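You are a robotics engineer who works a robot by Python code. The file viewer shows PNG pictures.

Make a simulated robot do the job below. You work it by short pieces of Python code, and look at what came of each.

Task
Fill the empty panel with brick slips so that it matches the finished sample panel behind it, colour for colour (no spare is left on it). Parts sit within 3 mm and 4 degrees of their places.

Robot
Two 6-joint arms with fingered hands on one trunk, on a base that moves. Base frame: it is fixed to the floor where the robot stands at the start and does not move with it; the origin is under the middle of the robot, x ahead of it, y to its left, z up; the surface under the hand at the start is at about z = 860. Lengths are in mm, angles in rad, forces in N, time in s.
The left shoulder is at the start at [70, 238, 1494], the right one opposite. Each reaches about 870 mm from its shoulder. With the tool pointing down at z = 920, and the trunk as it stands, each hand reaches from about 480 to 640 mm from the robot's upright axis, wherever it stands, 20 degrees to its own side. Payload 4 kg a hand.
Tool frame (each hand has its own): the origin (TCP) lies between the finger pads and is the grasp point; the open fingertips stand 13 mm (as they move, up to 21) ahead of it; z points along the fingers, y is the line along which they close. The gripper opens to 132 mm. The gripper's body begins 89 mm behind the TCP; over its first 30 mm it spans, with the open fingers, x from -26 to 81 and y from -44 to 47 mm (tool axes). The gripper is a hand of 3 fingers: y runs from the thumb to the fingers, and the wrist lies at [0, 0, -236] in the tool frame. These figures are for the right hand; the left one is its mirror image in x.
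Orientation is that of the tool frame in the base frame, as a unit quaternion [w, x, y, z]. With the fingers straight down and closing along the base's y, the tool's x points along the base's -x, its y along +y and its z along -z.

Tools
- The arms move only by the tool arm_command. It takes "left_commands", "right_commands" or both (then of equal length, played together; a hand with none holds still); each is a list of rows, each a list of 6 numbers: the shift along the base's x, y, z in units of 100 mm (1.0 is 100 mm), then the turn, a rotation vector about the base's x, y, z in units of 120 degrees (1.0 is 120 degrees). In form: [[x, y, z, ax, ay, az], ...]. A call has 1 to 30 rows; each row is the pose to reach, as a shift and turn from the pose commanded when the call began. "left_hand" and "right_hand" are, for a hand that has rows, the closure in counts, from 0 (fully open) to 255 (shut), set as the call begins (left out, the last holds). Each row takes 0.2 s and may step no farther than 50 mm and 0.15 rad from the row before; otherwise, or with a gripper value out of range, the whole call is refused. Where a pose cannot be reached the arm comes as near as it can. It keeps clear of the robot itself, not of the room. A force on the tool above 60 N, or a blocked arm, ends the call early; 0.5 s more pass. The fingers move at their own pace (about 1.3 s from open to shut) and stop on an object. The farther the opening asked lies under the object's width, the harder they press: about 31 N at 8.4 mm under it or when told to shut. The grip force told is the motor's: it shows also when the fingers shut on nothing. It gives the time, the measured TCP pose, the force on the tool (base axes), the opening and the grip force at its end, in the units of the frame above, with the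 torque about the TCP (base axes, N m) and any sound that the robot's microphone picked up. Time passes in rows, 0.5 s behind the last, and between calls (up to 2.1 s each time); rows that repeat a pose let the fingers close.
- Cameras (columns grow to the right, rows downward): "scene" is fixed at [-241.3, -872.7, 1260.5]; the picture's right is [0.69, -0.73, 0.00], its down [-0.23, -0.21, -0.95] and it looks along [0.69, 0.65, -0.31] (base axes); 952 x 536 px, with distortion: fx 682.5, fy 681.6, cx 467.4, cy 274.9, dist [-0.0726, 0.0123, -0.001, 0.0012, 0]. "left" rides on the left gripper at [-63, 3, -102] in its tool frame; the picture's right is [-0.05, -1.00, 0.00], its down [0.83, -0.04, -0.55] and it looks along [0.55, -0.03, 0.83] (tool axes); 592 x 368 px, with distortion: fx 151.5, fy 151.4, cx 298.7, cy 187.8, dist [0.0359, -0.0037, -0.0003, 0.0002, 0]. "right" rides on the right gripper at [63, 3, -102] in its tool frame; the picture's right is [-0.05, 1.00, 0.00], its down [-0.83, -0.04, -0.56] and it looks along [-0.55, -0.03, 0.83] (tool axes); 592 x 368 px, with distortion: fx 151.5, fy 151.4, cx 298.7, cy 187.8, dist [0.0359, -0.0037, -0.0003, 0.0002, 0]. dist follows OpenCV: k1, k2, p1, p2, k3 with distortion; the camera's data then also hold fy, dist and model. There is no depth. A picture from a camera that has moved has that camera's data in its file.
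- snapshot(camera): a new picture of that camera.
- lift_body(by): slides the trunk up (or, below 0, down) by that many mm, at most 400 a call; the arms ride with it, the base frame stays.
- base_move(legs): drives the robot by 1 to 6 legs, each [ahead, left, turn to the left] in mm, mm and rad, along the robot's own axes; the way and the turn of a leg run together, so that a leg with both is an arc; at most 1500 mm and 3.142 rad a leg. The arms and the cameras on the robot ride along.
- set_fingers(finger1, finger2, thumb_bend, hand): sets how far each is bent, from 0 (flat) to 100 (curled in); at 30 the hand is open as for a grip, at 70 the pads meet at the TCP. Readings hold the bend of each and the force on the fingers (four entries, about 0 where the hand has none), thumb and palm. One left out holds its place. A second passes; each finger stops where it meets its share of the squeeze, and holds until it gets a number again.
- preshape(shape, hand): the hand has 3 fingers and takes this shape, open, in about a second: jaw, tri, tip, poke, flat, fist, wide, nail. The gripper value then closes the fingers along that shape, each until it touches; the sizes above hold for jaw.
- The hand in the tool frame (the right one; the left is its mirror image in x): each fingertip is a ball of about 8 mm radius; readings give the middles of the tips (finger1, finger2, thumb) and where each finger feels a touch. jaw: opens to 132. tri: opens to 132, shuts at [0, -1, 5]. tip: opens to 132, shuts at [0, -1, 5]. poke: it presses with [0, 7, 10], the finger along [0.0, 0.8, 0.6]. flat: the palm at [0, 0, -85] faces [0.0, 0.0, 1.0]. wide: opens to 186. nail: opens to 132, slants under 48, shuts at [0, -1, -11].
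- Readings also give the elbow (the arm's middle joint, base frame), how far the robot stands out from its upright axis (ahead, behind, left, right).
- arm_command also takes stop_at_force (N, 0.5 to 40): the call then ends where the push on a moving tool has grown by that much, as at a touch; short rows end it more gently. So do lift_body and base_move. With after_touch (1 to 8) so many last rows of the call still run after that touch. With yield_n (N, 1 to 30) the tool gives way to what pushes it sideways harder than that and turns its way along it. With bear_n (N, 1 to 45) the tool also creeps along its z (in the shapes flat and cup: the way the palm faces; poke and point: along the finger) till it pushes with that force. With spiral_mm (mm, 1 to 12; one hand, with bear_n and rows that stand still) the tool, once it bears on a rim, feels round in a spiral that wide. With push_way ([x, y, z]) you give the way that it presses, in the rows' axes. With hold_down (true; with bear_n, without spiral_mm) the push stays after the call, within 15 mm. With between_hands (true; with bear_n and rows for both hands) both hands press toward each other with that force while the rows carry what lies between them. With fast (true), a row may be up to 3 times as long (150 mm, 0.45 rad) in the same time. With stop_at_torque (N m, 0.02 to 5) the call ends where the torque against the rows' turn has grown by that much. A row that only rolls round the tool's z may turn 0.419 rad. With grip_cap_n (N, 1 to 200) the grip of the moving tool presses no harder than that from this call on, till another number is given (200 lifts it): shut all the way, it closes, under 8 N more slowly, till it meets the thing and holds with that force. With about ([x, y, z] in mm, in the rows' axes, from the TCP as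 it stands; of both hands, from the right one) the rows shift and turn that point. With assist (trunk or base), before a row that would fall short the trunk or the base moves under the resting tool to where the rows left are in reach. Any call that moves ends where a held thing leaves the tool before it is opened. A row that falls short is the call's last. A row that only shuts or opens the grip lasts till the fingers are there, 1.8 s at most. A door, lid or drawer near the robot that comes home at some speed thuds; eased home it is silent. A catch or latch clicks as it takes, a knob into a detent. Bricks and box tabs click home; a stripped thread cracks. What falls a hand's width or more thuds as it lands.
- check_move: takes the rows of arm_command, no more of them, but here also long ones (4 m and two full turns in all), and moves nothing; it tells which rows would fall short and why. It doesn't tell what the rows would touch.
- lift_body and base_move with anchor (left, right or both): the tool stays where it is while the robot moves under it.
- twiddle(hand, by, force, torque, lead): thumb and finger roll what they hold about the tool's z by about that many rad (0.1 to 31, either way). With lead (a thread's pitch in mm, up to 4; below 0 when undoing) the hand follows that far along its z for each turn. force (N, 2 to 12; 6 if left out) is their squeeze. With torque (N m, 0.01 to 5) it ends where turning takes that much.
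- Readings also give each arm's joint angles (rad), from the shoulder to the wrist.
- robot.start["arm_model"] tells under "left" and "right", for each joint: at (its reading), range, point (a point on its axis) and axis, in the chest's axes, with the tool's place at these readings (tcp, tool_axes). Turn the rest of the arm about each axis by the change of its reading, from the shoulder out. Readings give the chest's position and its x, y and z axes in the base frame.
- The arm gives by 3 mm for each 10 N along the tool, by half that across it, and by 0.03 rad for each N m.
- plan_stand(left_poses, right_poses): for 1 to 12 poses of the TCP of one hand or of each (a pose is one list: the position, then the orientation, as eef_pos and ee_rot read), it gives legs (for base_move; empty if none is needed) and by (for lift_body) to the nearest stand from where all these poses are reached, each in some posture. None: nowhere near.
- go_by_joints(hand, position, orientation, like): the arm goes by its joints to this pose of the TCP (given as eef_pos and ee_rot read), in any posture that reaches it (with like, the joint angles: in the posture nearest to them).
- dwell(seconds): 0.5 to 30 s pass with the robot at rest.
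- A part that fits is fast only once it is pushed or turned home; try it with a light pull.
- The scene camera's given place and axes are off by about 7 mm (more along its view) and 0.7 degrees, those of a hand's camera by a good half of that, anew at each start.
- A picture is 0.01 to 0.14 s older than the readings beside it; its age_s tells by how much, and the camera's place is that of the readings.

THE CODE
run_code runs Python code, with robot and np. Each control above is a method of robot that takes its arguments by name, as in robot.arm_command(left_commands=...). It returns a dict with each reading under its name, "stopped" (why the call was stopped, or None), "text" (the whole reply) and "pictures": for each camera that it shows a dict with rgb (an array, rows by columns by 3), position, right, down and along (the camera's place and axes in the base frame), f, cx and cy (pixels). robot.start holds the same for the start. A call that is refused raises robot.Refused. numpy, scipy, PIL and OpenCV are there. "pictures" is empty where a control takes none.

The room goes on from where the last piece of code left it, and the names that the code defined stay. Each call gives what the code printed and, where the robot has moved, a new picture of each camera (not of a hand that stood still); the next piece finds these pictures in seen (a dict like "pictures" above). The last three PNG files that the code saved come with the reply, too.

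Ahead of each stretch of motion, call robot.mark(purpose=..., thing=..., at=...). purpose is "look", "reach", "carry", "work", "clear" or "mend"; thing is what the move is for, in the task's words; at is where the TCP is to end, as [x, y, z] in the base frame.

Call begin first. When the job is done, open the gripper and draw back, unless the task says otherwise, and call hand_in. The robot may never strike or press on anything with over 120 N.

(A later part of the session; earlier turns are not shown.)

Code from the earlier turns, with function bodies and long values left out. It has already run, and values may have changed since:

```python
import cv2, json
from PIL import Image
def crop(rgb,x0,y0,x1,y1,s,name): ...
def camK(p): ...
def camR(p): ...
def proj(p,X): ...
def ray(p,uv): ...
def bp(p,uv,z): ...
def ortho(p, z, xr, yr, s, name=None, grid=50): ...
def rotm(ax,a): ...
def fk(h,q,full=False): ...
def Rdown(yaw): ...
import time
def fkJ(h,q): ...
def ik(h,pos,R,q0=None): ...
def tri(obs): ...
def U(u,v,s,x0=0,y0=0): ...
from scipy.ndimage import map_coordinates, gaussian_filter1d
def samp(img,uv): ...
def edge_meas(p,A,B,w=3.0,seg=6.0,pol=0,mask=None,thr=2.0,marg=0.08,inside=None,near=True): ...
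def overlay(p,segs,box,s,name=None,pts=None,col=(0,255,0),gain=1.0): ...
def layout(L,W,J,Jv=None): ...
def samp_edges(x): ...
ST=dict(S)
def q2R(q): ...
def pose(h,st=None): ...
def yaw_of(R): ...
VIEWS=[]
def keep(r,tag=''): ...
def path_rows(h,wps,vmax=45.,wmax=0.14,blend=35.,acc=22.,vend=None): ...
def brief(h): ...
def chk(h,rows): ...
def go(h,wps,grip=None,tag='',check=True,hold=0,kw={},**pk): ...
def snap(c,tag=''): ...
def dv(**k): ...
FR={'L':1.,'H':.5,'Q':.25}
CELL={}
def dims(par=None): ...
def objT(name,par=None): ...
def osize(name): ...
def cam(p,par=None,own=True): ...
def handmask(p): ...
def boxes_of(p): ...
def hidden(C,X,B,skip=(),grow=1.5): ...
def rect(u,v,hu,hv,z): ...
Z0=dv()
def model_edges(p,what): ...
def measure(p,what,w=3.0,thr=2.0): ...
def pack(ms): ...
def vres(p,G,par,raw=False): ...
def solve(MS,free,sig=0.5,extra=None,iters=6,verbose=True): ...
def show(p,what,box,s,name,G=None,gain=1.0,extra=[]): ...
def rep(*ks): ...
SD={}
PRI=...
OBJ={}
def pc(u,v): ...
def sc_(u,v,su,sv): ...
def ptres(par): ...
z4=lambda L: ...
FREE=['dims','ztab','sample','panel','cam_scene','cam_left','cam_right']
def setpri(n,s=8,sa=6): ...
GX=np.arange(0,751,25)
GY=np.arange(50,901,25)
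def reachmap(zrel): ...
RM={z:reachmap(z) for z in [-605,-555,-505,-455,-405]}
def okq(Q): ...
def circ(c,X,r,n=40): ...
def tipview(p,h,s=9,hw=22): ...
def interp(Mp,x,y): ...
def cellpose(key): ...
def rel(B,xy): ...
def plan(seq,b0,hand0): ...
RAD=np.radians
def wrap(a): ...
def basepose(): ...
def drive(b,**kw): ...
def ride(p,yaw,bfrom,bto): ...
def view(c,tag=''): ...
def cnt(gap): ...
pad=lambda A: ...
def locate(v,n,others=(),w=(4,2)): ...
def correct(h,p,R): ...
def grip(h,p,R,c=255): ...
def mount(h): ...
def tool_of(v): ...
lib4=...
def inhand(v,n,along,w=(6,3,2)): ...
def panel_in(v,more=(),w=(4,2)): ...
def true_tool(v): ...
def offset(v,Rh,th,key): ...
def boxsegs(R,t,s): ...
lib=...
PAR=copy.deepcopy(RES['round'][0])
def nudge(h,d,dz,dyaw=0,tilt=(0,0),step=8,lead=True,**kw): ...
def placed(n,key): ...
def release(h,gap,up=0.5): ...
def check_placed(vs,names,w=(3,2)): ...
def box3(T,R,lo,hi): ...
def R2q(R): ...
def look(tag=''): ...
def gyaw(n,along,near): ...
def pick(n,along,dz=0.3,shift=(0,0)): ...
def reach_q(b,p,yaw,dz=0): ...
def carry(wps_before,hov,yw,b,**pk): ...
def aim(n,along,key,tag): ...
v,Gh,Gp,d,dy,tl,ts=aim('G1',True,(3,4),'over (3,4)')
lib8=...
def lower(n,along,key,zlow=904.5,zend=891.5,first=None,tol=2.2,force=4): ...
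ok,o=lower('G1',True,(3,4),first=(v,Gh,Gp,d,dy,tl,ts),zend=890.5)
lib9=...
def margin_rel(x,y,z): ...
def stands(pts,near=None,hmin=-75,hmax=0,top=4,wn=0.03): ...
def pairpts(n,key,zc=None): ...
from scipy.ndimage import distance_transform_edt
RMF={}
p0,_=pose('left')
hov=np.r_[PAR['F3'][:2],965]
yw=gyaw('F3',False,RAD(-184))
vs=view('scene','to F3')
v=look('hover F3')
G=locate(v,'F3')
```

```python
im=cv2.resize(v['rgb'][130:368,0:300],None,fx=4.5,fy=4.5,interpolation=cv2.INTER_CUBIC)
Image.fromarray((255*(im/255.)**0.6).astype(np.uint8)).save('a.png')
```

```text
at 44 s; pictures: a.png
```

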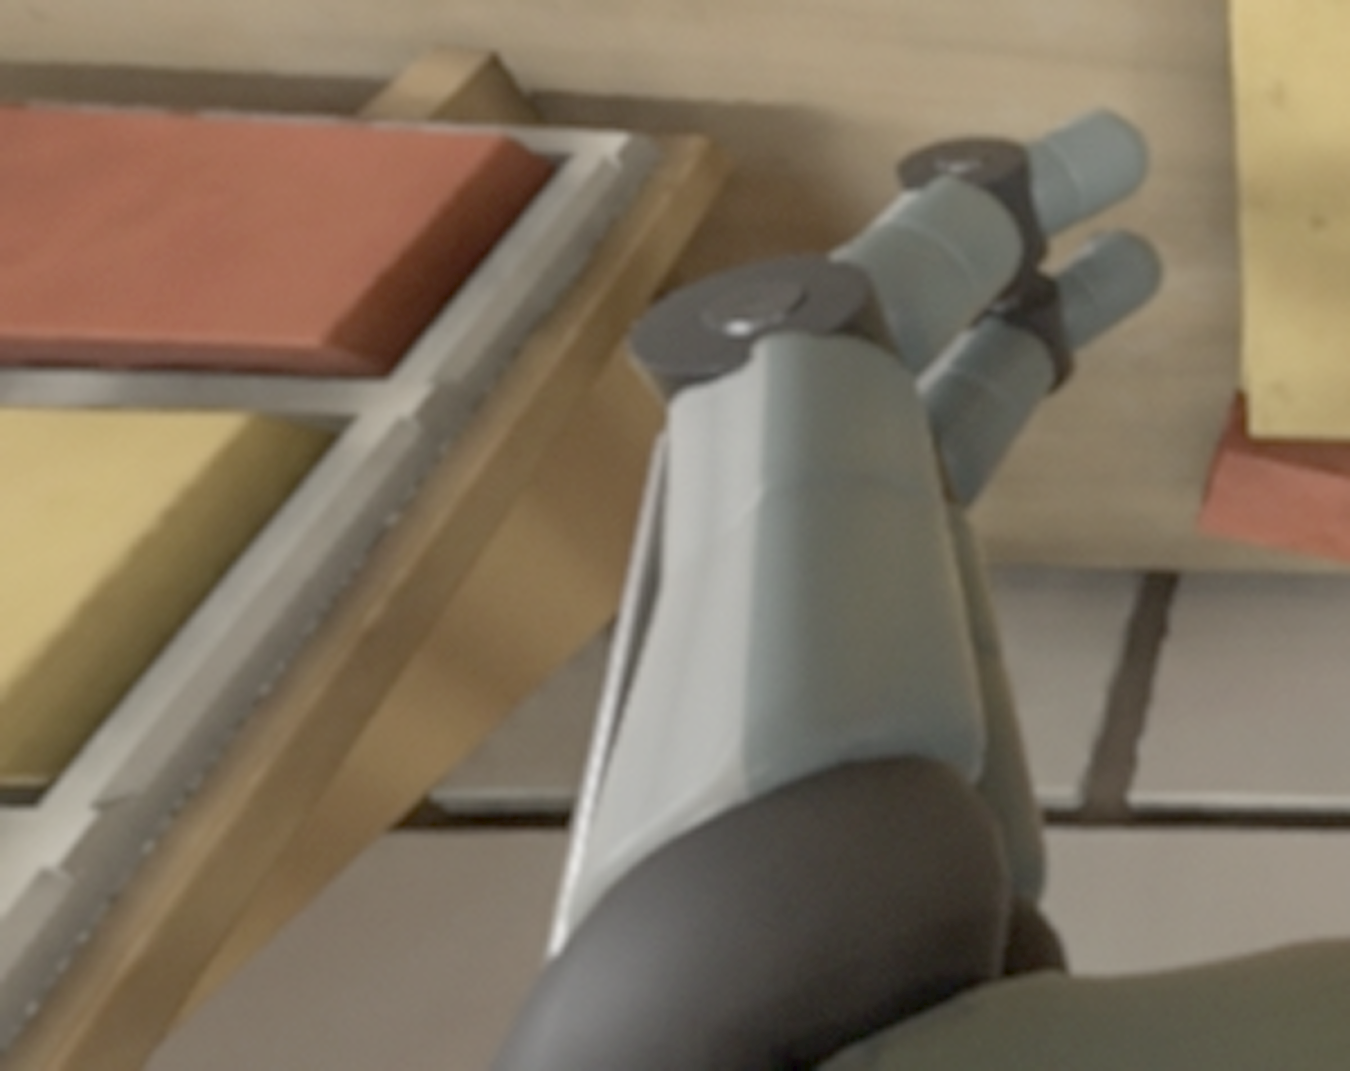

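```python
lib=lib.replace("if vis[i]!=vis[j] and Cl[2]<0.8*np.linalg.norm(Cl) and o['on']=='table':","if vis[i]!=vis[j] and Cl[2]<0.8*np.linalg.norm(Cl) and o['on'] in('table','hand'):")
lib=lib.replace("mask=(None if name in OBJ and OBJ[name]['on']=='hand' and (OBJ[name]['c']!='k') else p['mask']),inside","mask=(p['mask2'] if name in OBJ and OBJ[name]['on']=='hand' and 'mask2' in p else p['mask']),inside")
open('lib.py','w').write(lib); exec(lib)
lib10=r'''
def mask2(v,black):
    c=cam(v); m=np.zeros(v['rgb'].shape[:2],np.uint8); T,R=true_tool(v); tips=v['st']['left_fingertips']
    for i in ([0,1,2] if black else [2]):
        uv=proj(c,circ(c,T+R@(np.array(tips[i])+[0,0,-3]),9.5)); cv2.fillConvexPoly(m,cv2.convexHull(np.round(uv).astype(np.int32)),1)
    m[303:]=1; v['mask2']=m>0
def aim(n,along,key,tag,scene=True):
    v=look(tag); OBJ[n]['on']='hand'; T,R=tool_of(v); s=osize(n); yw=yaw_of(R)+(np.pi/2 if along else 0)
    v['held']=(rotm([0,0,1],yw),T,np.array([-s[0]/2-4,-s[1]/2-3,-20]),np.array([s[0]/2+4,s[1]/2+3,2]))
    Gp=panel_in(v); v['held']=None; T,R=true_tool(v); yw=yaw_of(R)+(np.pi/2 if along else 0); mask2(v,OBJ[n]['c']=='k')
    th0=OBJ[n].get('th',np.array([0,0.7,-0.3])); X=T+R@th0
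    PAR[n]=np.r_[X[:2],yw,X[2],0,0]; PRI[n]=(PAR[n].copy(),[2.5,2.5,0.03,1.5,0.015,0.02] if not along else [2.5,2.5,0.03,1.5,0.02,0.015])
    VV=[v]+([view('scene',tag)] if scene else [])
    for w_ in (5,3,2):
        M={x['id']:pack(measure(x,[n],w_ if x is v else min(w_,3))) for x in VV}; solve(M,[n],iters=3,verbose=False,sig=0.3)
    Rs,ts=objT(n); Rh,th=R.T@Rs,(ts-T)@R; OBJ[n]['th']=th
    print('held',n,[(len(r),float(np.abs(r).mean().round(2))) for x in VV for r in [vres(x,M[x['id']],PAR,True)] if len(r)],'in tool',th.round(2),'yaw',np.degrees(wrap(PAR[n][2]-yw)).round(2),'sd',SD[n][[0,1,3]].round(2),np.degrees(SD[n][[2,4,5]]).round(2))
    v['scene']=VV[-1]; v['M']=M
    return (v,M[v['id']],Gp)+offset(v,Rh,th,key)
def aimpic(o,n,name='a.png'):
    v=o[0]; vs=v['scene']; i1=show(v,[n,'panel'],(180,0,420,280),2.5,None,o[1],gain=1.2)
    u,w=proj(cam(vs),objT(n)[1]); u=int(np.clip(u,110,840)); w=int(np.clip(w,80,455))
    i2=show(vs,[n],(u-110,w-80,u+110,w+80),4.375,None,v['M'][vs['id']]); Image.fromarray(np.hstack([i1,i2])).save(name)
'''
exec(lib10); open('lib10.py','w').write(lib10)
pick('F3',False,dz=-0.8)
cp=cellpose((3,2)); yw=cp[2]; hov=np.r_[cp[:2],925]; p0,R0=pose('left')
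robot.mark(purpose='carry',thing='yellow long brick slip',at=[round(cp[0]),round(cp[1]),895])
carry([(p0+[0,0,36],None),((455,-130,950),RAD(-150)),(hov+[8,30,18],yw)],hov,yw,None,blend=40)
o=aim('F3',False,(3,2),'over (3,2)'); aimpic(o,'F3'); print(ST['left_finger forces'],ST['left_touch'])
```

```text
locate F3 56 mean res 0.23
F3 [564.87, 45.17, -4.25] +- [0.34, 0.12, 0.11]
left t=45.9 pos [565.7  45.  912.6] yaw 175.76 tilt [0.   0.11] F [0.5, 0.4, 0.5] T [0.02, -0.02, 0.0] gap 69.7 grip 0.0 base [-140.7, -129.5, -0.957] stopped None
locate F3 67 mean res 0.3
F3 [566.02, 44.27, -4.29] +- [0.66, 0.1, 0.09]
left to go [ 1.2 -0.6 -0. ] -0.1
left t=48.5 pos [565.5  45.4 912.7] yaw 175.76 tilt [0.   0.11] F [0.2, 0.3, -0.2] T [0.0, 0.01, -0.03] gap 45.0 grip 31.1 base [-140.7, -129.4, -0.957] stopped None
left t=52.4 pos [ 334.6 -392.3  923.9] yaw -94.94 tilt [0.41 0.06] F [1.1, 0.0, -3.0] T [0.01, 0.03, -0.02] gap 44.8 grip 30.9 base [-140.7, -129.5, -0.957] stopped None
panel 299 med 0.3 v28 [-0.0, 0.05, -0.11, -1.93, -0.27, -0.09] +- [0.08, 0.06, 0.06, 0.42, 0.28, 0.17]
held F3 [(63, 0.12), (39, 1.05)] in tool [ 1.47  0.7  -1.21] yaw -0.08 sd [0.12 0.59 0.21] [0.08 0.64 0.13]
to go: xy [-0.27 -0.94] yaw 0.42 tilt [-0.31 -0.17] slip top z 925.5
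[14.5, 14.5, 0.0, 0.0, 29.1, 0.0] [[-12.0, 26.2, 5.2], [11.4, 26.2, 5.1], [-0.2, -23.4, 3.1]]
at 52 s; pictures: scene, left, a.png
```

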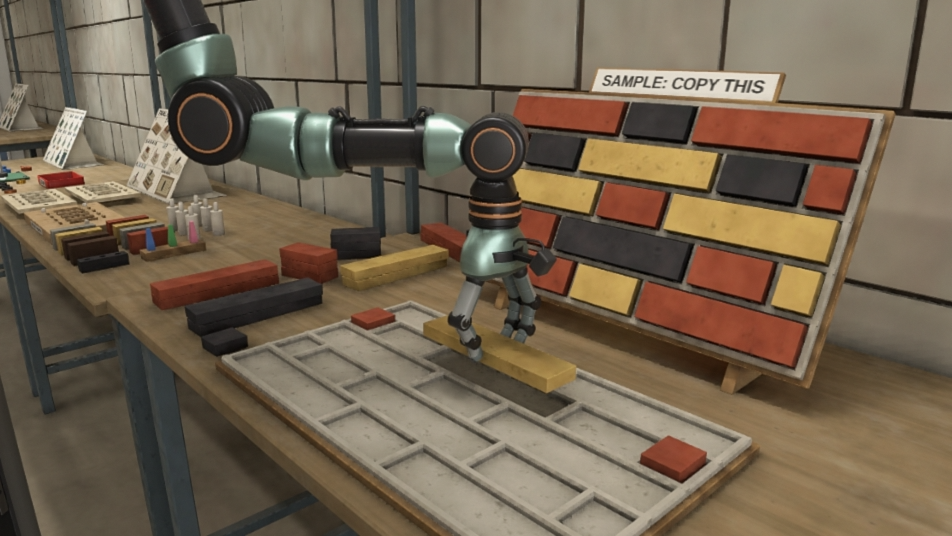

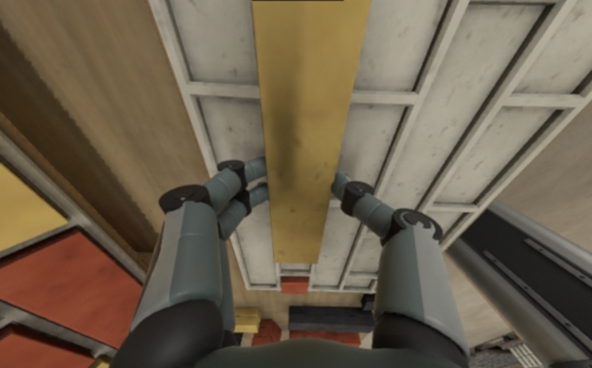

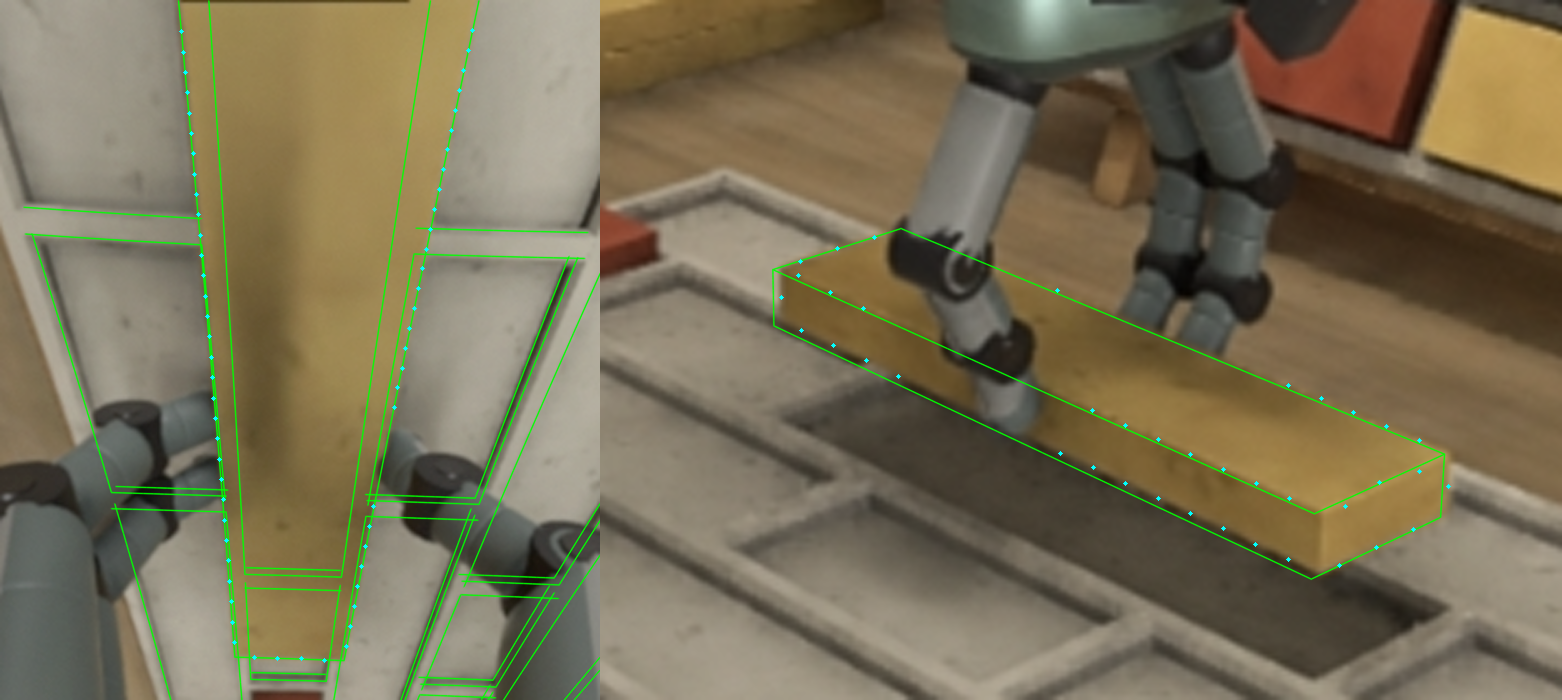

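```python
def ribstrip(v,vpos,u0,u1,alongu=True,z=0,half=14):
    c=cam(v); R,t=objT('panel'); a=np.linspace(u0,u1,40); b=np.arange(-half,half+.01,0.1)
    A,B=np.meshgrid(a,b,indexing='ij')
    L=np.stack([A,vpos+B,np.full_like(A,z)],-1) if alongu else np.stack([vpos+B,A,np.full_like(A,z)],-1)
    uv=proj(c,L@R.T+t); pr=samp(c['fl'],uv).mean((0,2)); Cl=(c['position']-t)@R
    return b,pr,(Cl[1 if alongu else 0]-vpos)/(Cl[2]-z)
def plotp(items,name):
    W=390;Hh=200; n=len(items); cols=4; im=np.full((Hh*((n+cols-1)//cols),W*cols,3),255,np.uint8)
    for k,(lab,(b,pr,tn)) in enumerate(items):
        ox,oy=(k%cols)*W,(k//cols)*Hh
        for g in range(-14,15,2): cv2.line(im,(ox+int(W/2+g*13),oy+18),(ox+int(W/2+g*13),oy+Hh-4),(120,120,120) if g==0 else (220,220,220),1)
        P_=np.c_[ox+W/2+b*13,oy+Hh-4-pr*0.85].astype(np.int32); cv2.polylines(im,[P_],False,(200,0,0),1,cv2.LINE_AA)
        cv2.putText(im,f'{lab} cam side {tn:.2f}',(ox+5,oy+14),0,0.45,(0,0,0),1)
    Image.fromarray(im).save(name)
for i in (28,12,20,22): PAR['v%d'%i+'_bak']=PAR['v%d'%i].copy()
PAR['v28']=np.zeros(6)
it=[('v28 v=155',ribstrip(VIEWS[28],155,62,95)),('v28 v=-31',ribstrip(VIEWS[28],-31,65,90)),('v28 v=-93',ribstrip(VIEWS[28],-93,20,80)),('v28 v=-155',ribstrip(VIEWS[28],-155,-20,40)),
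('v12 v=-31',ribstrip(VIEWS[12],-31,-215,-150)),('v12 v=31',ribstrip(VIEWS[12],31,-200,-130)),('v20 v=-31',ribstrip(VIEWS[20],-31,150,215)),('v20 v=31',ribstrip(VIEWS[20],31,130,200)),
('v22 v=-31',ribstrip(VIEWS[22],-31,150,215)),('v22 v=31',ribstrip(VIEWS[22],31,130,200)),('v14 v=31',ribstrip(VIEWS[14],31,-200,-130)),('v3 v=93',ribstrip(VIEWS[3],93,130,200)),
('v28 u=56',ribstrip(VIEWS[28],56,110,145,False)),('v28 u=56b',ribstrip(VIEWS[28],56,-20,15,False)),('v22 u=280',ribstrip(VIEWS[22],280,-15,20,False)),('v14 u=-280',ribstrip(VIEWS[14],-280,-15,20,False)),
('v22 u=112',ribstrip(VIEWS[22],112,45,80,False)),('v14 u=-112',ribstrip(VIEWS[14],-112,45,80,False)),('scene v=-31',ribstrip(VIEWS[0],-31,120,200,half=14)),('scene u=56',ribstrip(VIEWS[0],56,-20,15,False))]
plotp(it,'a.png')
```

```text
at 52 s; pictures: a.png
```

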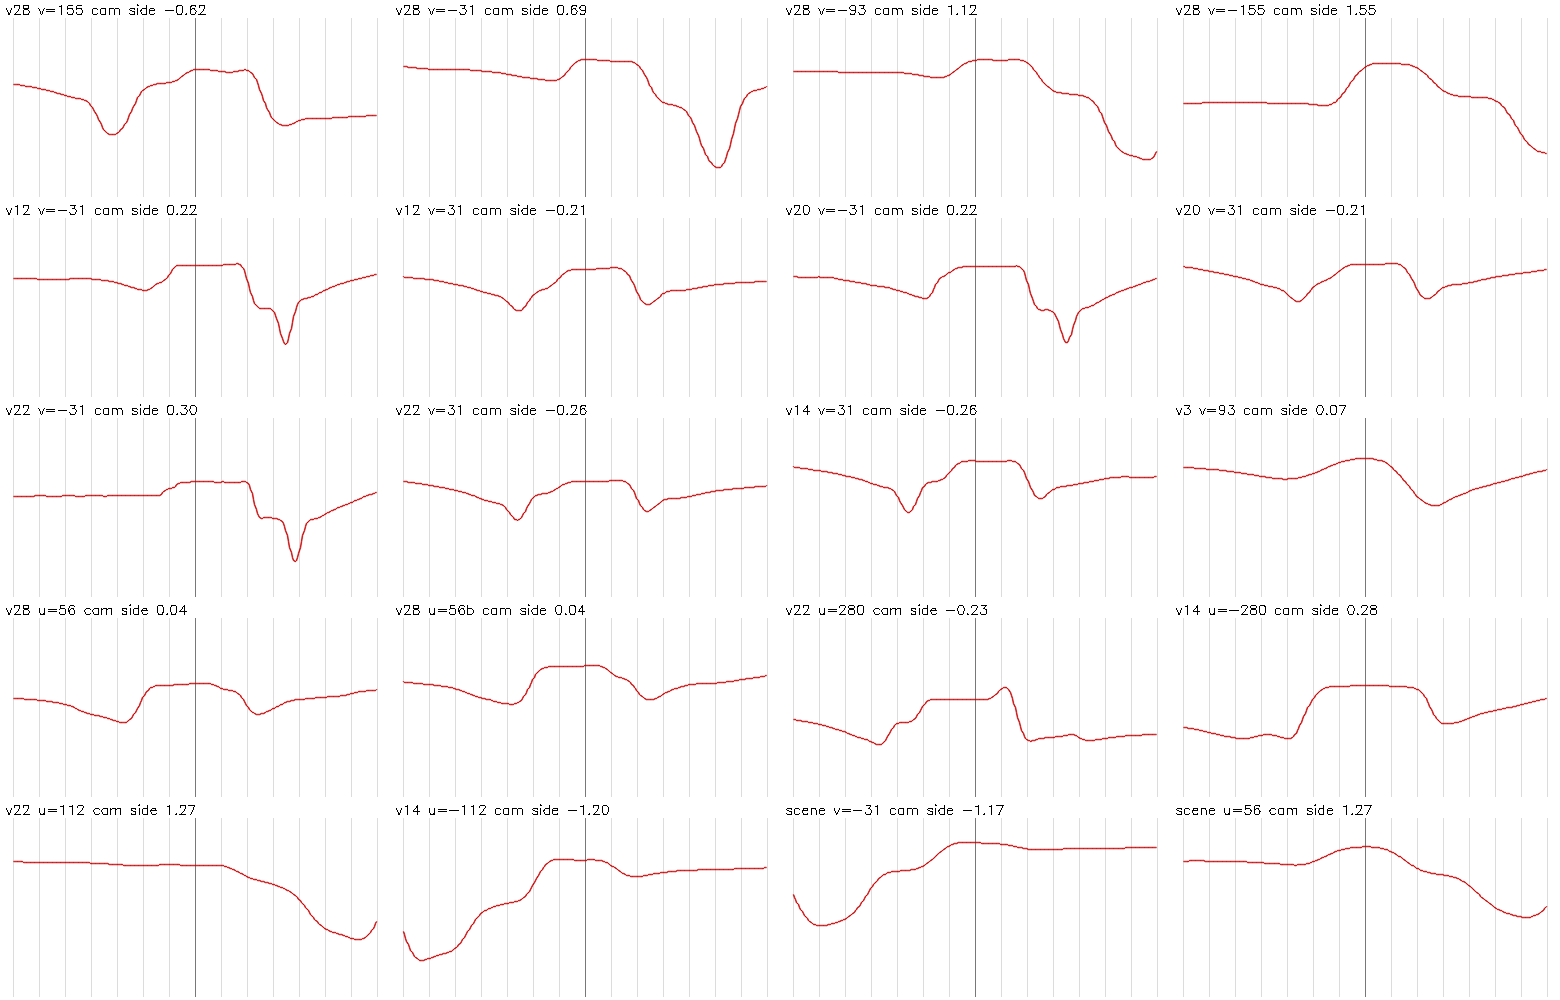

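```python
lib11=r'''
from scipy.special import erf
RIBP=np.array([5.5,8.8,3.7,9.0])   # top width, base width, chamfer height, height
BLUR={'scene':0.75,'left':0.8,'right':0.8}
def cell_at(u,v):
    for key,(cu,cv,k,c) in CELL.items():
        if abs(u-cu*224)<FR[k]*112 and abs(v-cv*62)<31: return key
RSEG=[]
for r_ in range(6):
    vv=(r_-2.5)*62; js=sorted({round((CELL[k][0]+s*FR[CELL[k][2]]/2)*224) for k in CELL if k[0] in(r_-1,r_) for s in(-1,1)})
    for a,b in zip(js[:-1],js[1:]):
        n=max(1,int(round((b-a-18)/30)))
        for i in range(n):
            a1,b1=a+9+(b-a-18)*i/n,a+9+(b-a-18)*(i+1)/n; m=(a1+b1)/2; RSEG.append((1,vv,a1,b1,cell_at(m,vv-20),cell_at(m,vv+20)))
for r_ in range(5):
    js=sorted({round((CELL[k][0]+s*FR[CELL[k][2]]/2)*224) for k in CELL if k[0]==r_ for s in(-1,1)}); vv=(r_-2)*62
    for uu in js:
        for a1,b1 in[(vv-21,vv),(vv,vv+21)]: RSEG.append((0,uu,a1,b1,cell_at(uu-20,vv),cell_at(uu+20,vv)))
def ribprofiles(v):
    c=cam(v); R,t=objT('panel'); Cl=(c['position']-t)@R; H,W=v['rgb'].shape[:2]; B=boxes_of(v); out=[]
    if 'mask' not in v: v['mask']=handmask(v)
    for ax,c0,a1,b1,lo,hi in RSEG:
        s=Cl[ax]-c0; tn=s/Cl[2]
        if abs(tn)>(1.6 if v['cam']!='scene' else 2.3): continue
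        def L(a,b):
            a,b=np.broadcast_arrays(a,b); return np.stack([a,c0+b,0*a] if ax else [c0+b,a,0*a],-1)@R.T+t
        m=(a1+b1)/2; p0,p1,p2=proj(c,L(np.array([m,m+1,m]),np.array([0.,0,1])))
        if p0[0]<-5000: continue
        e=(p1-p0)/np.linalg.norm(p1-p0); nn=np.array([-e[1],e[0]]); k=(p2-p0)@nn
        if k<0: nn,k=-nn,-k
        if k<0.3: continue
        pad=2.5+2.2/k; x0=-4.4+min(0,tn)*9-pad; x1=4.4+max(0,tn)*9+pad
        xs=np.linspace(x0,x1,70); aa=np.linspace(a1,b1,16)
        aa=Cl[1-ax]+(aa-Cl[1-ax])*Cl[2]/(Cl[2]+4)
        X=L(aa[:,None],xs[None,:]); uv=proj(c,X)
        ok=((uv[...,0]>2)&(uv[...,0]<W-3)&(uv[...,1]>4)&(uv[...,1]<H-3)).all(1)
        if ok.sum()<8: continue
        ui=np.round(uv[ok]).astype(int); ok[ok]=~v['mask'][ui[...,1],ui[...,0]].any(1)
        for j in(0,35,69): ok&=~hidden(c['position'],X[:,j]+(X[:,j]-c['position'])*9/Cl[2],B,grow=2)
        if ok.sum()<8: continue
        pr=samp(c['fl'],uv[ok]).mean((0,2)); am=aa[ok].mean()
        out.append(dict(ax=ax,c0=c0,am=am,s=s,Hc=Cl[2],xs=xs,pr=pr,k=k,nn=nn,X0=L(np.array(am),np.array(0.)),X1=L(np.array(am),np.array(1.)),outer=(lo is None,hi is None),cam=v['cam']))
    return out
def ribcost(q,shifts,P=None,blur=None):
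    tw,b,ez,h=RIBP if P is None else P; sg=(BLUR[q['cam']] if blur is None else blur)/q['k']; s,Hc=q['s'],q['Hc']
    pj=lambda x,d: s+(x-s)*Hc/(Hc+d)
    e=[0]*6; e[2],e[3]=-tw/2,tw/2; e[1]=min(pj(-b/2,ez),e[2]); e[0]=min(pj(-b/2,h),e[1]); e[4]=max(pj(b/2,ez),e[3]); e[5]=max(pj(b/2,h),e[4])
    x=q['xs'][None,:]-np.asarray(shifts)[:,None]; St=[0.5*(1+erf((x-ei)/sg/1.4142)) for ei in e]
    cols=[1-St[0]]+[St[i]-St[i+1] for i in range(5)]+[St[5],(1-St[0])*np.exp(-np.clip(e[0]-x,0,None)/4),St[5]*np.exp(-np.clip(x-e[5],0,None)/4)]
    A=np.stack(cols,-1); top=np.interp(0,q['xs'],q['pr']); mu=np.array([.9,.5,.85,1,.85,.5,.9,-.1,-.1])*top
    lam=np.array([.003,.03,.06,.003,.06,.03,.003,.08,.08]); y=q['pr'][None,:]-A@mu
    Hs=np.einsum('sni,snj->sij',A,A)+np.diag(lam); g=np.einsum('sni,sn->si',A,y); co=np.linalg.solve(Hs,g[...,None])[...,0]
    return (y*y).sum(1)-(co*g).sum(1)
def ribfit(q,w=3.0,P=None,blur=None):
    sh=np.arange(-w,w+.01,0.25); cs=ribcost(q,sh,P,blur); i=int(np.clip(cs.argmin(),1,len(sh)-2)); cv=cs[i-1]-2*cs[i]+cs[i+1]
    if cv<=0 or cs.argmin() in(0,len(sh)-1): return None,cs.min(),0
    o=0.5*(cs[i-1]-cs[i+1])/cv
    return sh[i]+0.25*o,cs[i]-0.5*cv*o*o,cv/0.0625
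def ribmeas(v,w=3.0):
    c=cam(v); out=[]
    for q in ribprofiles(v):
        sh,cs,cv=ribfit(q,w)
        if sh is None or cs/70>25: continue
        sd=np.sqrt((cs/70+1)*8/cv+0.15**2)*q['k']; uv=proj(c,q['X0']+(q['X1']-q['X0'])*sh)
        loc=[q['am'],q['c0']] if q['ax'] else [q['c0'],q['am']]
        out.append(('panel',np.array([dv(one=loc[0]),dv(one=loc[1]),Z0]),uv,q['nn'],min(2.0,0.4/sd)*(0.6 if any(q['outer']) else 1),'rib%d'%q['ax']))
    return out
'''
exec(lib11); open('lib11.py','w').write(lib11)
PAR['v28']=np.zeros(6)
for k in [k for k in PAR if k.endswith('_bak')]: del PAR[k]
for i in (12,13,14,20,21,22,28):
    v=VIEWS[i]; T,R=tool_of(v); hw=(110,28) if i==28 else (28,25)
    v['held']=(rotm([0,0,1],yaw_of(R)),T,np.array([-hw[0],-hw[1],-22]),np.array([hw[0],hw[1],2]))
QS=[q for i in (12,14,20,22,28) for q in ribprofiles(VIEWS[i]) if q['k']>0.7 and not any(q['outer'])]; print(len(QS))
from scipy.optimize import minimize
f=lambda x: sum(np.log(ribfit(q,2.5,x[:4],x[4])[1]+70) for q in QS[::2])
t0=time.time(); r=minimize(f,np.r_[RIBP,0.8],method='Nelder-Mead',options=dict(maxfev=150,xatol=0.03,fatol=0.02,initial_simplex=np.r_[RIBP,0.8]+np.vstack([np.zeros(5),np.diag([.6,.6,.6,.8,.15])]))); print(r.x.round(2),r.fun,time.time()-t0)
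RIBP=r.x[:4]; BLUR['left']=BLUR['right']=r.x[4]
for i in (0,3,12,14,20,22,28):
    z=[(q['ax'],)+ribfit(q) for q in ribprofiles(VIEWS[i])]; 
    for ax in(0,1):
        s_=np.array([a[1] for a in z if a[0]==ax and a[1] is not None]); print(i,ax,len(s_),np.percentile(s_,[25,50,75]).round(2) if len(s_) else '',end=' | ')
    print(np.median([a[2] for a in z]).round()/70)
```

```text
53
[ 6.2  10.08  2.95  7.6   0.79] 151.3903638754801 4.062941551208496
0 0 29 [0.08 0.25 0.45] | 0 1 65 [-0.42 -0.13  0.09] | 2.3285714285714287
3 0 10 [-0.63 -0.58 -0.45] | 3 1 29 [-0.19 -0.08  0.  ] | 2.5285714285714285
12 0 6 [-0.17  0.01  0.36] | 12 1 11 [0.53 0.87 0.92] | 2.3
14 0 6 [-0.75 -0.72 -0.37] | 14 1 8 [0.56 0.76 1.02] | 2.3
20 0 7 [-0.47 -0.03  0.15] | 20 1 17 [0.45 0.75 1.05] | 2.742857142857143
22 0 6 [-1.05 -0.73  0.01] | 22 1 9 [-0.18  0.47  0.96] | 2.4857142857142858
28 0 8 [-1.04 -0.99 -0.88] | 28 1 16 [1.96 2.08 2.21] | 3.0
at 52 s; pictures: none, as the robot has not moved
```

```python
lib=lib.replace("def measure(p,what,w=3.0,thr=2.0):\n    c=cam(p); d=dims(); B=boxes_of(p); out=[]","def measure(p,what,w=3.0,thr=2.0):\n    c=cam(p); d=dims(); B=boxes_of(p); out=ribmeas(p,min(w,4)) if 'panel' in what else []; what=[x for x in what if x!='panel']")
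open('lib.py','w').write(lib); exec(lib)
print([(x['id'],x['cam'][0],x['tag']) for x in VIEWS[16:]])
PRI['dims']=(np.array([224,62,12,RIBP[1],8.,2,3,18.]),[.05,.02,.05,.01,.6,.01,.01,.05])
LV=[2,8,10,12,13,14,15,17,20,21,22,24,25,28]; LV=[i for i in LV if VIEWS[i]['cam']=='left']
USE=[0,1,3,5]+LV+[29]
for i in USE:
    if VIEWS[i]['cam']!='scene': k='v%d'%i; PAR[k]=np.zeros(6); PRI[k]=(np.zeros(6),[0.0015]*3+[.65]*3)
    VIEWS[i]['objs']=[n for n in VIEWS[i]['objs'] if n not in('G1','G2','F3')]
STK=['A2','B2','C1','D3','E3','H2']
for n in STK: setpri(n,5,5)
VIEWS[28]['held']=None
hb=(rotm([0,0,1],PAR['F3'][2]),objT('F3')[1],np.array([-110,-28,-22]),np.array([110,28,2]))
PRI['F3']=(PAR['F3'].copy(),[5,5,.05,5,.015,.02])
for w in [3.5,2.5]:
    MS={}
    for i in USE:
        v=VIEWS[i]; m=[]
        if i in(28,29): m=measure(v,['F3'],2.5); v['held']=hb
        if i!=29: m+=measure(v,['panel'],w)+measure(v,['sample']+STK,2.5)
        if i in(28,29): v['held']=None
        MS[i]=pack(m)
    solve(MS,FREE+STK+['F3']+['v%d'%i for i in USE if VIEWS[i]['cam']!='scene'],iters=3)
rep('dims','ztab','panel','cam_scene','cam_left',*['v%d'%i for i in LV]); print(PAR['F3'].round(3),cellpose((3,2)).round(3))
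```

```text
[(16, 's', 'hover G1'), (17, 'l', 'hover G1 b'), (18, 'l', 'hover G1'), (19, 'l', 'at G1'), (20, 'l', 'over (3,4)'), (21, 'l', 'low (3, 4)'), (22, 'l', 'in (3, 4)'), (23, 's', 'to F3'), (24, 'l', 'on the way'), (25, 'l', 'hover F3'), (26, 'l', 'hover F3'), (27, 'l', 'at F3'), (28, 'l', 'over (3,2)'), (29, 's', 'over (3,2)')]
0:s n616 m0.08 1:r n258 m0.15 3:r n165 m0.11 5:r n129 m0.10 2:l n71 m0.16 8:l n106 m0.14 10:l n68 m0.14 12:l n105 m0.11 13:l n63 m0.08 14:l n50 m0.12 15:l n116 m0.13 17:l n75 m0.18 20:l n35 m0.09 21:l n22 m0.12 22:l n18 m0.08 24:l n97 m0.11 25:l n82 m0.11 28:l n89 m0.14 29:s n39 m0.31
0:s n615 m0.08 1:r n259 m0.15 3:r n165 m0.12 5:r n129 m0.10 2:l n71 m0.18 8:l n106 m0.13 10:l n69 m0.15 12:l n104 m0.11 13:l n62 m0.07 14:l n51 m0.14 15:l n115 m0.15 17:l n74 m0.18 20:l n35 m0.10 21:l n23 m0.12 22:l n19 m0.08 24:l n97 m0.10 25:l n82 m0.12 28:l n120 m0.14 29:s n39 m0.46
dims [224.0, 61.99, 12.02, 10.08, 8.0, 2.0, 3.0, 17.99] +- [0.05, 0.02, 0.04, 0.01, 0.6, 0.01, 0.01, 0.05]
ztab [859.87] +- [1.89]
panel [272.8, -386.65, 880.44, -94.49] +- [0.33, 0.31, 1.88, 0.05]
cam_scene [0.06, 0.46, 0.19, 7.64, 4.55, -4.05] +- [0.04, 0.06, 0.03, 0.94, 1.87, 0.78]
cam_left [0.07, -0.35, 0.16, -1.44, -0.29, 2.53] +- [0.05, 0.05, 0.05, 0.34, 1.08, 1.58]
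v2 [-0.03, 0.03, -0.02, -0.18, -0.12, 0.32] +- [0.07, 0.08, 0.06, 0.55, 0.56, 0.57]
v8 [0.03, 0.05, 0.0, -0.29, 0.18, 0.6] +- [0.07, 0.05, 0.06, 0.48, 0.37, 0.33]
v10 [0.01, 0.04, -0.01, 0.08, 0.41, -0.08] +- [0.08, 0.05, 0.07, 0.57, 0.46, 0.37]
v12 [0.0, 0.01, 0.02, 0.12, 0.1, 0.13] +- [0.05, 0.06, 0.05, 0.33, 0.36, 0.24]
v13 [-0.02, 0.02, -0.01, -0.35, 0.29, 0.03] +- [0.05, 0.07, 0.06, 0.34, 0.38, 0.26]
v14 [-0.01, -0.01, 0.04, -0.07, 0.31, -0.18] +- [0.06, 0.07, 0.06, 0.34, 0.38, 0.26]
v15 [0.02, -0.03, 0.0, 0.34, -0.15, 0.22] +- [0.07, 0.05, 0.06, 0.52, 0.37, 0.31]
v17 [-0.02, -0.05, -0.03, 0.51, -0.18, -0.2] +- [0.07, 0.06, 0.07, 0.54, 0.42, 0.4]
v20 [-0.07, -0.02, -0.01, 0.22, -0.72, -0.06] +- [0.07, 0.07, 0.06, 0.38, 0.41, 0.36]
v21 [-0.01, 0.04, -0.01, -0.28, 0.38, -0.58] +- [0.07, 0.08, 0.07, 0.4, 0.43, 0.41]
v22 [-0.0, 0.01, -0.02, 0.07, -0.1, -0.3] +- [0.08, 0.08, 0.07, 0.39, 0.38, 0.37]
v24 [-0.02, 0.01, 0.01, -0.23, -0.12, 0.19] +- [0.05, 0.07, 0.05, 0.3, 0.34, 0.27]
v25 [-0.0, 0.01, 0.0, 0.07, -0.1, -0.32] +- [0.07, 0.07, 0.07, 0.44, 0.47, 0.36]
v28 [-0.02, 0.09, 0.01, -0.36, 0.02, 0.14] +- [0.07, 0.06, 0.05, 0.46, 0.36, 0.26]
[ 335.213 -391.373   -1.654  925.816   -0.004    0.006] [ 334.606 -391.497   -1.649]
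at 52 s; pictures: none, as the robot has not moved
```

```python
lib4=lib4.replace("PRI[k]=(np.zeros(6),[0.002,0.002,0.006,3,3,1.5])","PRI[k]=(np.zeros(6),[0.0012,0.0012,0.0015,0.9,0.9,0.6])").replace("w=(4,2)):\n    k='v%d'%v['id']; PRI","w=(3,2)):\n    k='v%d'%v['id']; PRI"); exec(lib4); open('lib4.py','w').write(lib4)
o=aim('F3',False,(3,2),'over (3,2) b')
ok,o=lower('F3',False,(3,2),first=o,zend=893.5); aimpic(o,'F3')
```

```text
panel 55 med 0.09 v30 [0.0, 0.04, -0.02, -0.77, -0.04, -0.01] +- [0.06, 0.05, 0.04, 0.31, 0.19, 0.14]
held F3 [(63, 0.12), (39, 1.0)] in tool [ 1.38  0.71 -1.13] yaw -0.03 sd [0.12 0.6  0.21] [0.08 0.64 0.13]
to go: xy [-0.33 -0.78] yaw 0.33 tilt [-0.33 -0.22] slip top z 925.5
left t=53.4 pos [ 334.5 -394.6  904. ] yaw -94.46 tilt [ 0.49 -0.02] F [-0.2, 0.0, -2.8] T [0.02, 0.03, 0.0] gap 44.8 grip 31.5 base [-140.7, -129.5, -0.957] stopped None
panel 38 med 0.13 v32 [0.01, 0.01, -0.06, 0.94, -0.42, 0.62] +- [0.06, 0.05, 0.05, 0.3, 0.2, 0.18]
held F3 [(63, 0.1), (39, 1.04)] in tool [ 1.05  0.68 -1.17] yaw -0.04 sd [0.12 0.64 0.21] [0.07 0.65 0.14]
to go: xy [-0.1   0.42] yaw -0.16 tilt [-0.55 -0.18] slip top z 904.6
left t=55.0 pos [ 333.4 -394.4  894.7] yaw -94.37 tilt [ 0.24 -0.09] F [0.3, 0.9, -2.4] T [-0.03, -0.02, 0.03] gap 44.8 grip 30.9 base [-140.7, -129.4, -0.957] stopped stopped in row 4 (left hand): the force on the tool changed by as much as was asked; the commanded pose now lies on the row's line, as far along as the tool got
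panel 32 med 0.08 v34 [-0.01, 0.03, 0.03, -0.64, 0.65, -0.66] +- [0.06, 0.05, 0.06, 0.28, 0.2, 0.17]
held F3 [(63, 0.1), (39, 0.89)] in tool [ 0.84  0.67 -1.34] yaw 0.02 sd [0.12 0.71 0.21] [0.07 0.58 0.15]
to go: xy [0.74 0.84] yaw -0.28 tilt [ 0.4  -0.09] slip top z 895.8
at 55 s; pictures: scene, left, a.png
```

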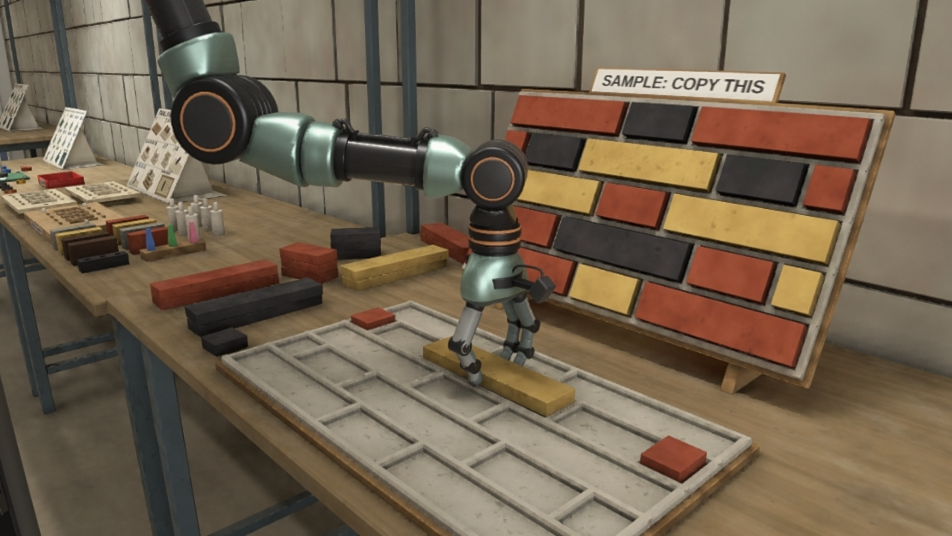

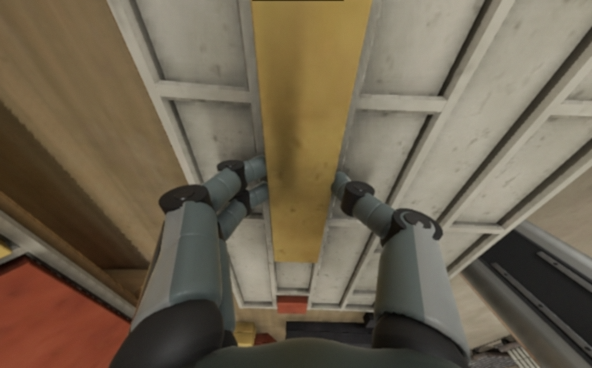

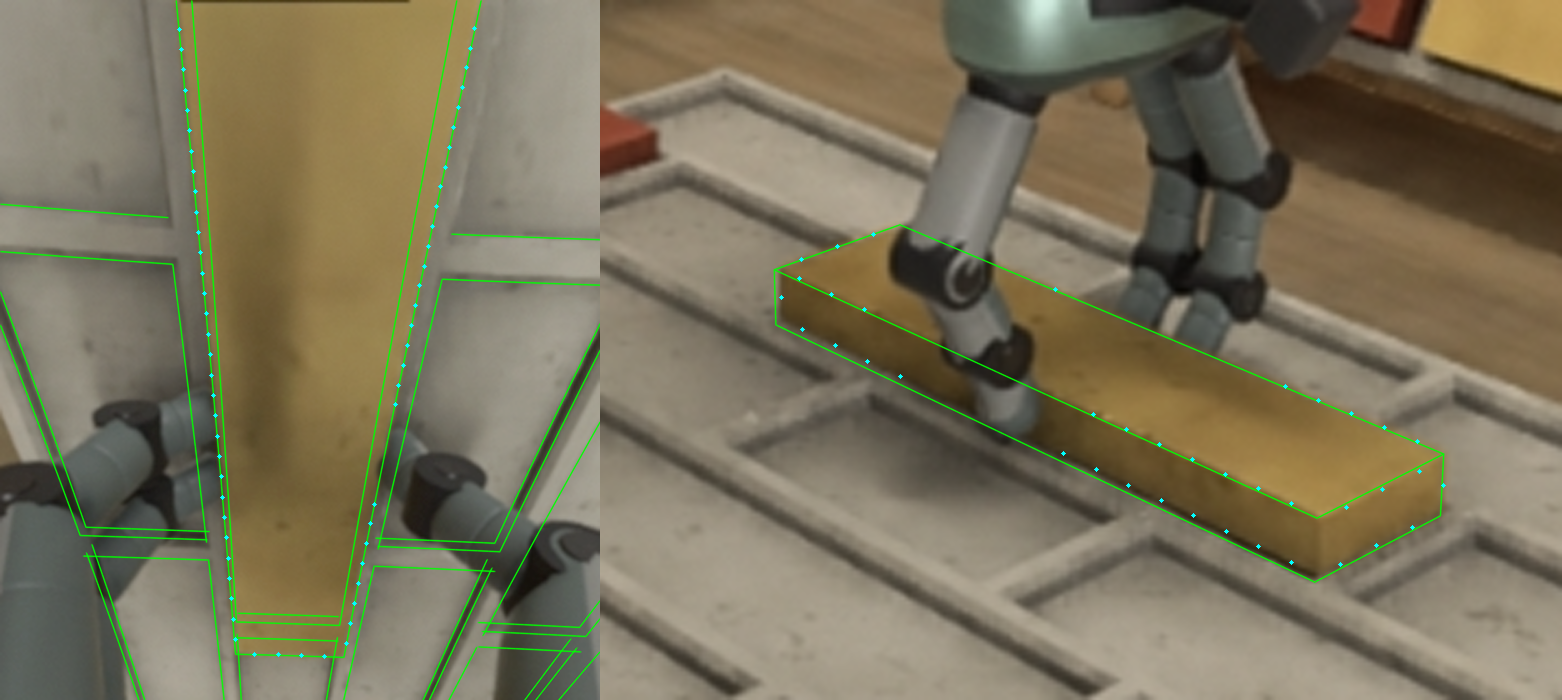

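```python
lib12=r'''
NAME={'r':'red','y':'yellow','k':'black'}; KIND={'L':'long','H':'half','Q':'quarter'}
def thing(n): return f"{NAME[OBJ[n]['c']]} {KIND[OBJ[n]['k']]} brick slip"
def mk(purpose,n,at): robot.mark(purpose=purpose,thing=thing(n),at=[int(round(a)) for a in at])
def letgo(n,key,gap=68):
    p0,_=pose('left'); mk('clear',n,p0+[0,0,45]); release('left',gap); placed(n,key); return pose('left')[0]
def seat(n,vs,vl=()):
    """6-dof fit of a placed slip: tells height and tilt too"""
    cp=cellpose(OBJ[n]['cell']); z=PAR['panel'][2]-dims()[5]+18; keepx=PAR[n].copy()
    PAR[n]=np.r_[cp,z,0,0]; PRI[n]=(PAR[n].copy(),[1.0,1.0,.02,4,.05,.05])
    for w_ in (3.5,2):
        M={v['id']:pack(measure(v,[n],w_)) for v in [vs]+list(vl)}; solve(M,[n],iters=3,verbose=False,sig=0.3)
    r=np.concatenate([vres(VIEWS[i],M[i],PAR,True) for i in M]); x=PAR[n]; e=(x[:2]-cp[:2])@rotm([0,0,1],cp[2])[:2,:2]
    print('seat',n,OBJ[n]['cell'],'n',len(r),'res',np.abs(r).mean().round(2) if len(r) else None,'along/across',e.round(1),'dz',round(x[3]-z,1),'yaw,roll,pitch',np.degrees([x[2]-cp[2],x[4],x[5]]).round(1))
    PAR[n]=x[:3].copy(); setpri(n,1,1)
'''
exec(lib12); open('lib12.py','w').write(lib12)
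p0=letgo('F3',(3,2))
PAR['F2']=np.array([564.5,45,RAD(-4.3)]); PAR['F1']=PAR['F2'].copy()
hov=np.r_[PAR['F2'][:2],955]; yw=gyaw('F2',False,RAD(-184)); mk('reach','F2',objT('F2')[1])
go('left',[(p0+[0,0,45],None),((460,-130,955),RAD(-150)),(hov,yw)],blend=45,vend=12)
vs=view('scene','hover F2'); [seat(n,vs) for n in('F3','G1','G2')]
v=look('hover F2'); G=locate(v,'F2',w=(6,4,2))
i1=show(v,['F2'],(200,0,400,280),2.5,None,G,gain=1.2); i2=show(vs,['F3'],(400,300,620,440),5,None); Image.fromarray(np.hstack([i1,i2])).save('a.png')
```

```text
left t=56.8 pos [ 334.8 -392.9  893.3] yaw -94.37 tilt [ 0.32 -0.01] F [0.1, -1.2, -0.5] T [0.05, -0.02, 0.01] gap 66.8 grip 0.1 base [-140.7, -129.5, -0.957] stopped None
left t=60.7 pos [563.8  44.6 955.1] yaw 175.76 tilt [0.35 0.1 ] F [0.8, -0.3, 0.0] T [-0.01, -0.01, 0.02] gap 66.7 grip 0.1 base [-140.7, -129.4, -0.957] stopped None
seat F3 (3, 2) n 38 res 0.04 along/across [-0.  -0.1] dz -0.4 yaw,roll,pitch [0.2 0.  0. ]
seat G1 (3, 4) n 14 res 0.13 along/across [-1.1 -0.6] dz -0.7 yaw,roll,pitch [ 0.  -0.1 -0.3]
seat G2 (3, 0) n 9 res 0.07 along/across [-0. -0.] dz -0.6 yaw,roll,pitch [0.1 0.  0.1]
locate F2 60 mean res 0.24
F2 [564.26, 43.74, -6.69] +- [0.1, 0.12, 0.1]
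at 61 s; pictures: scene, left, a.png
```

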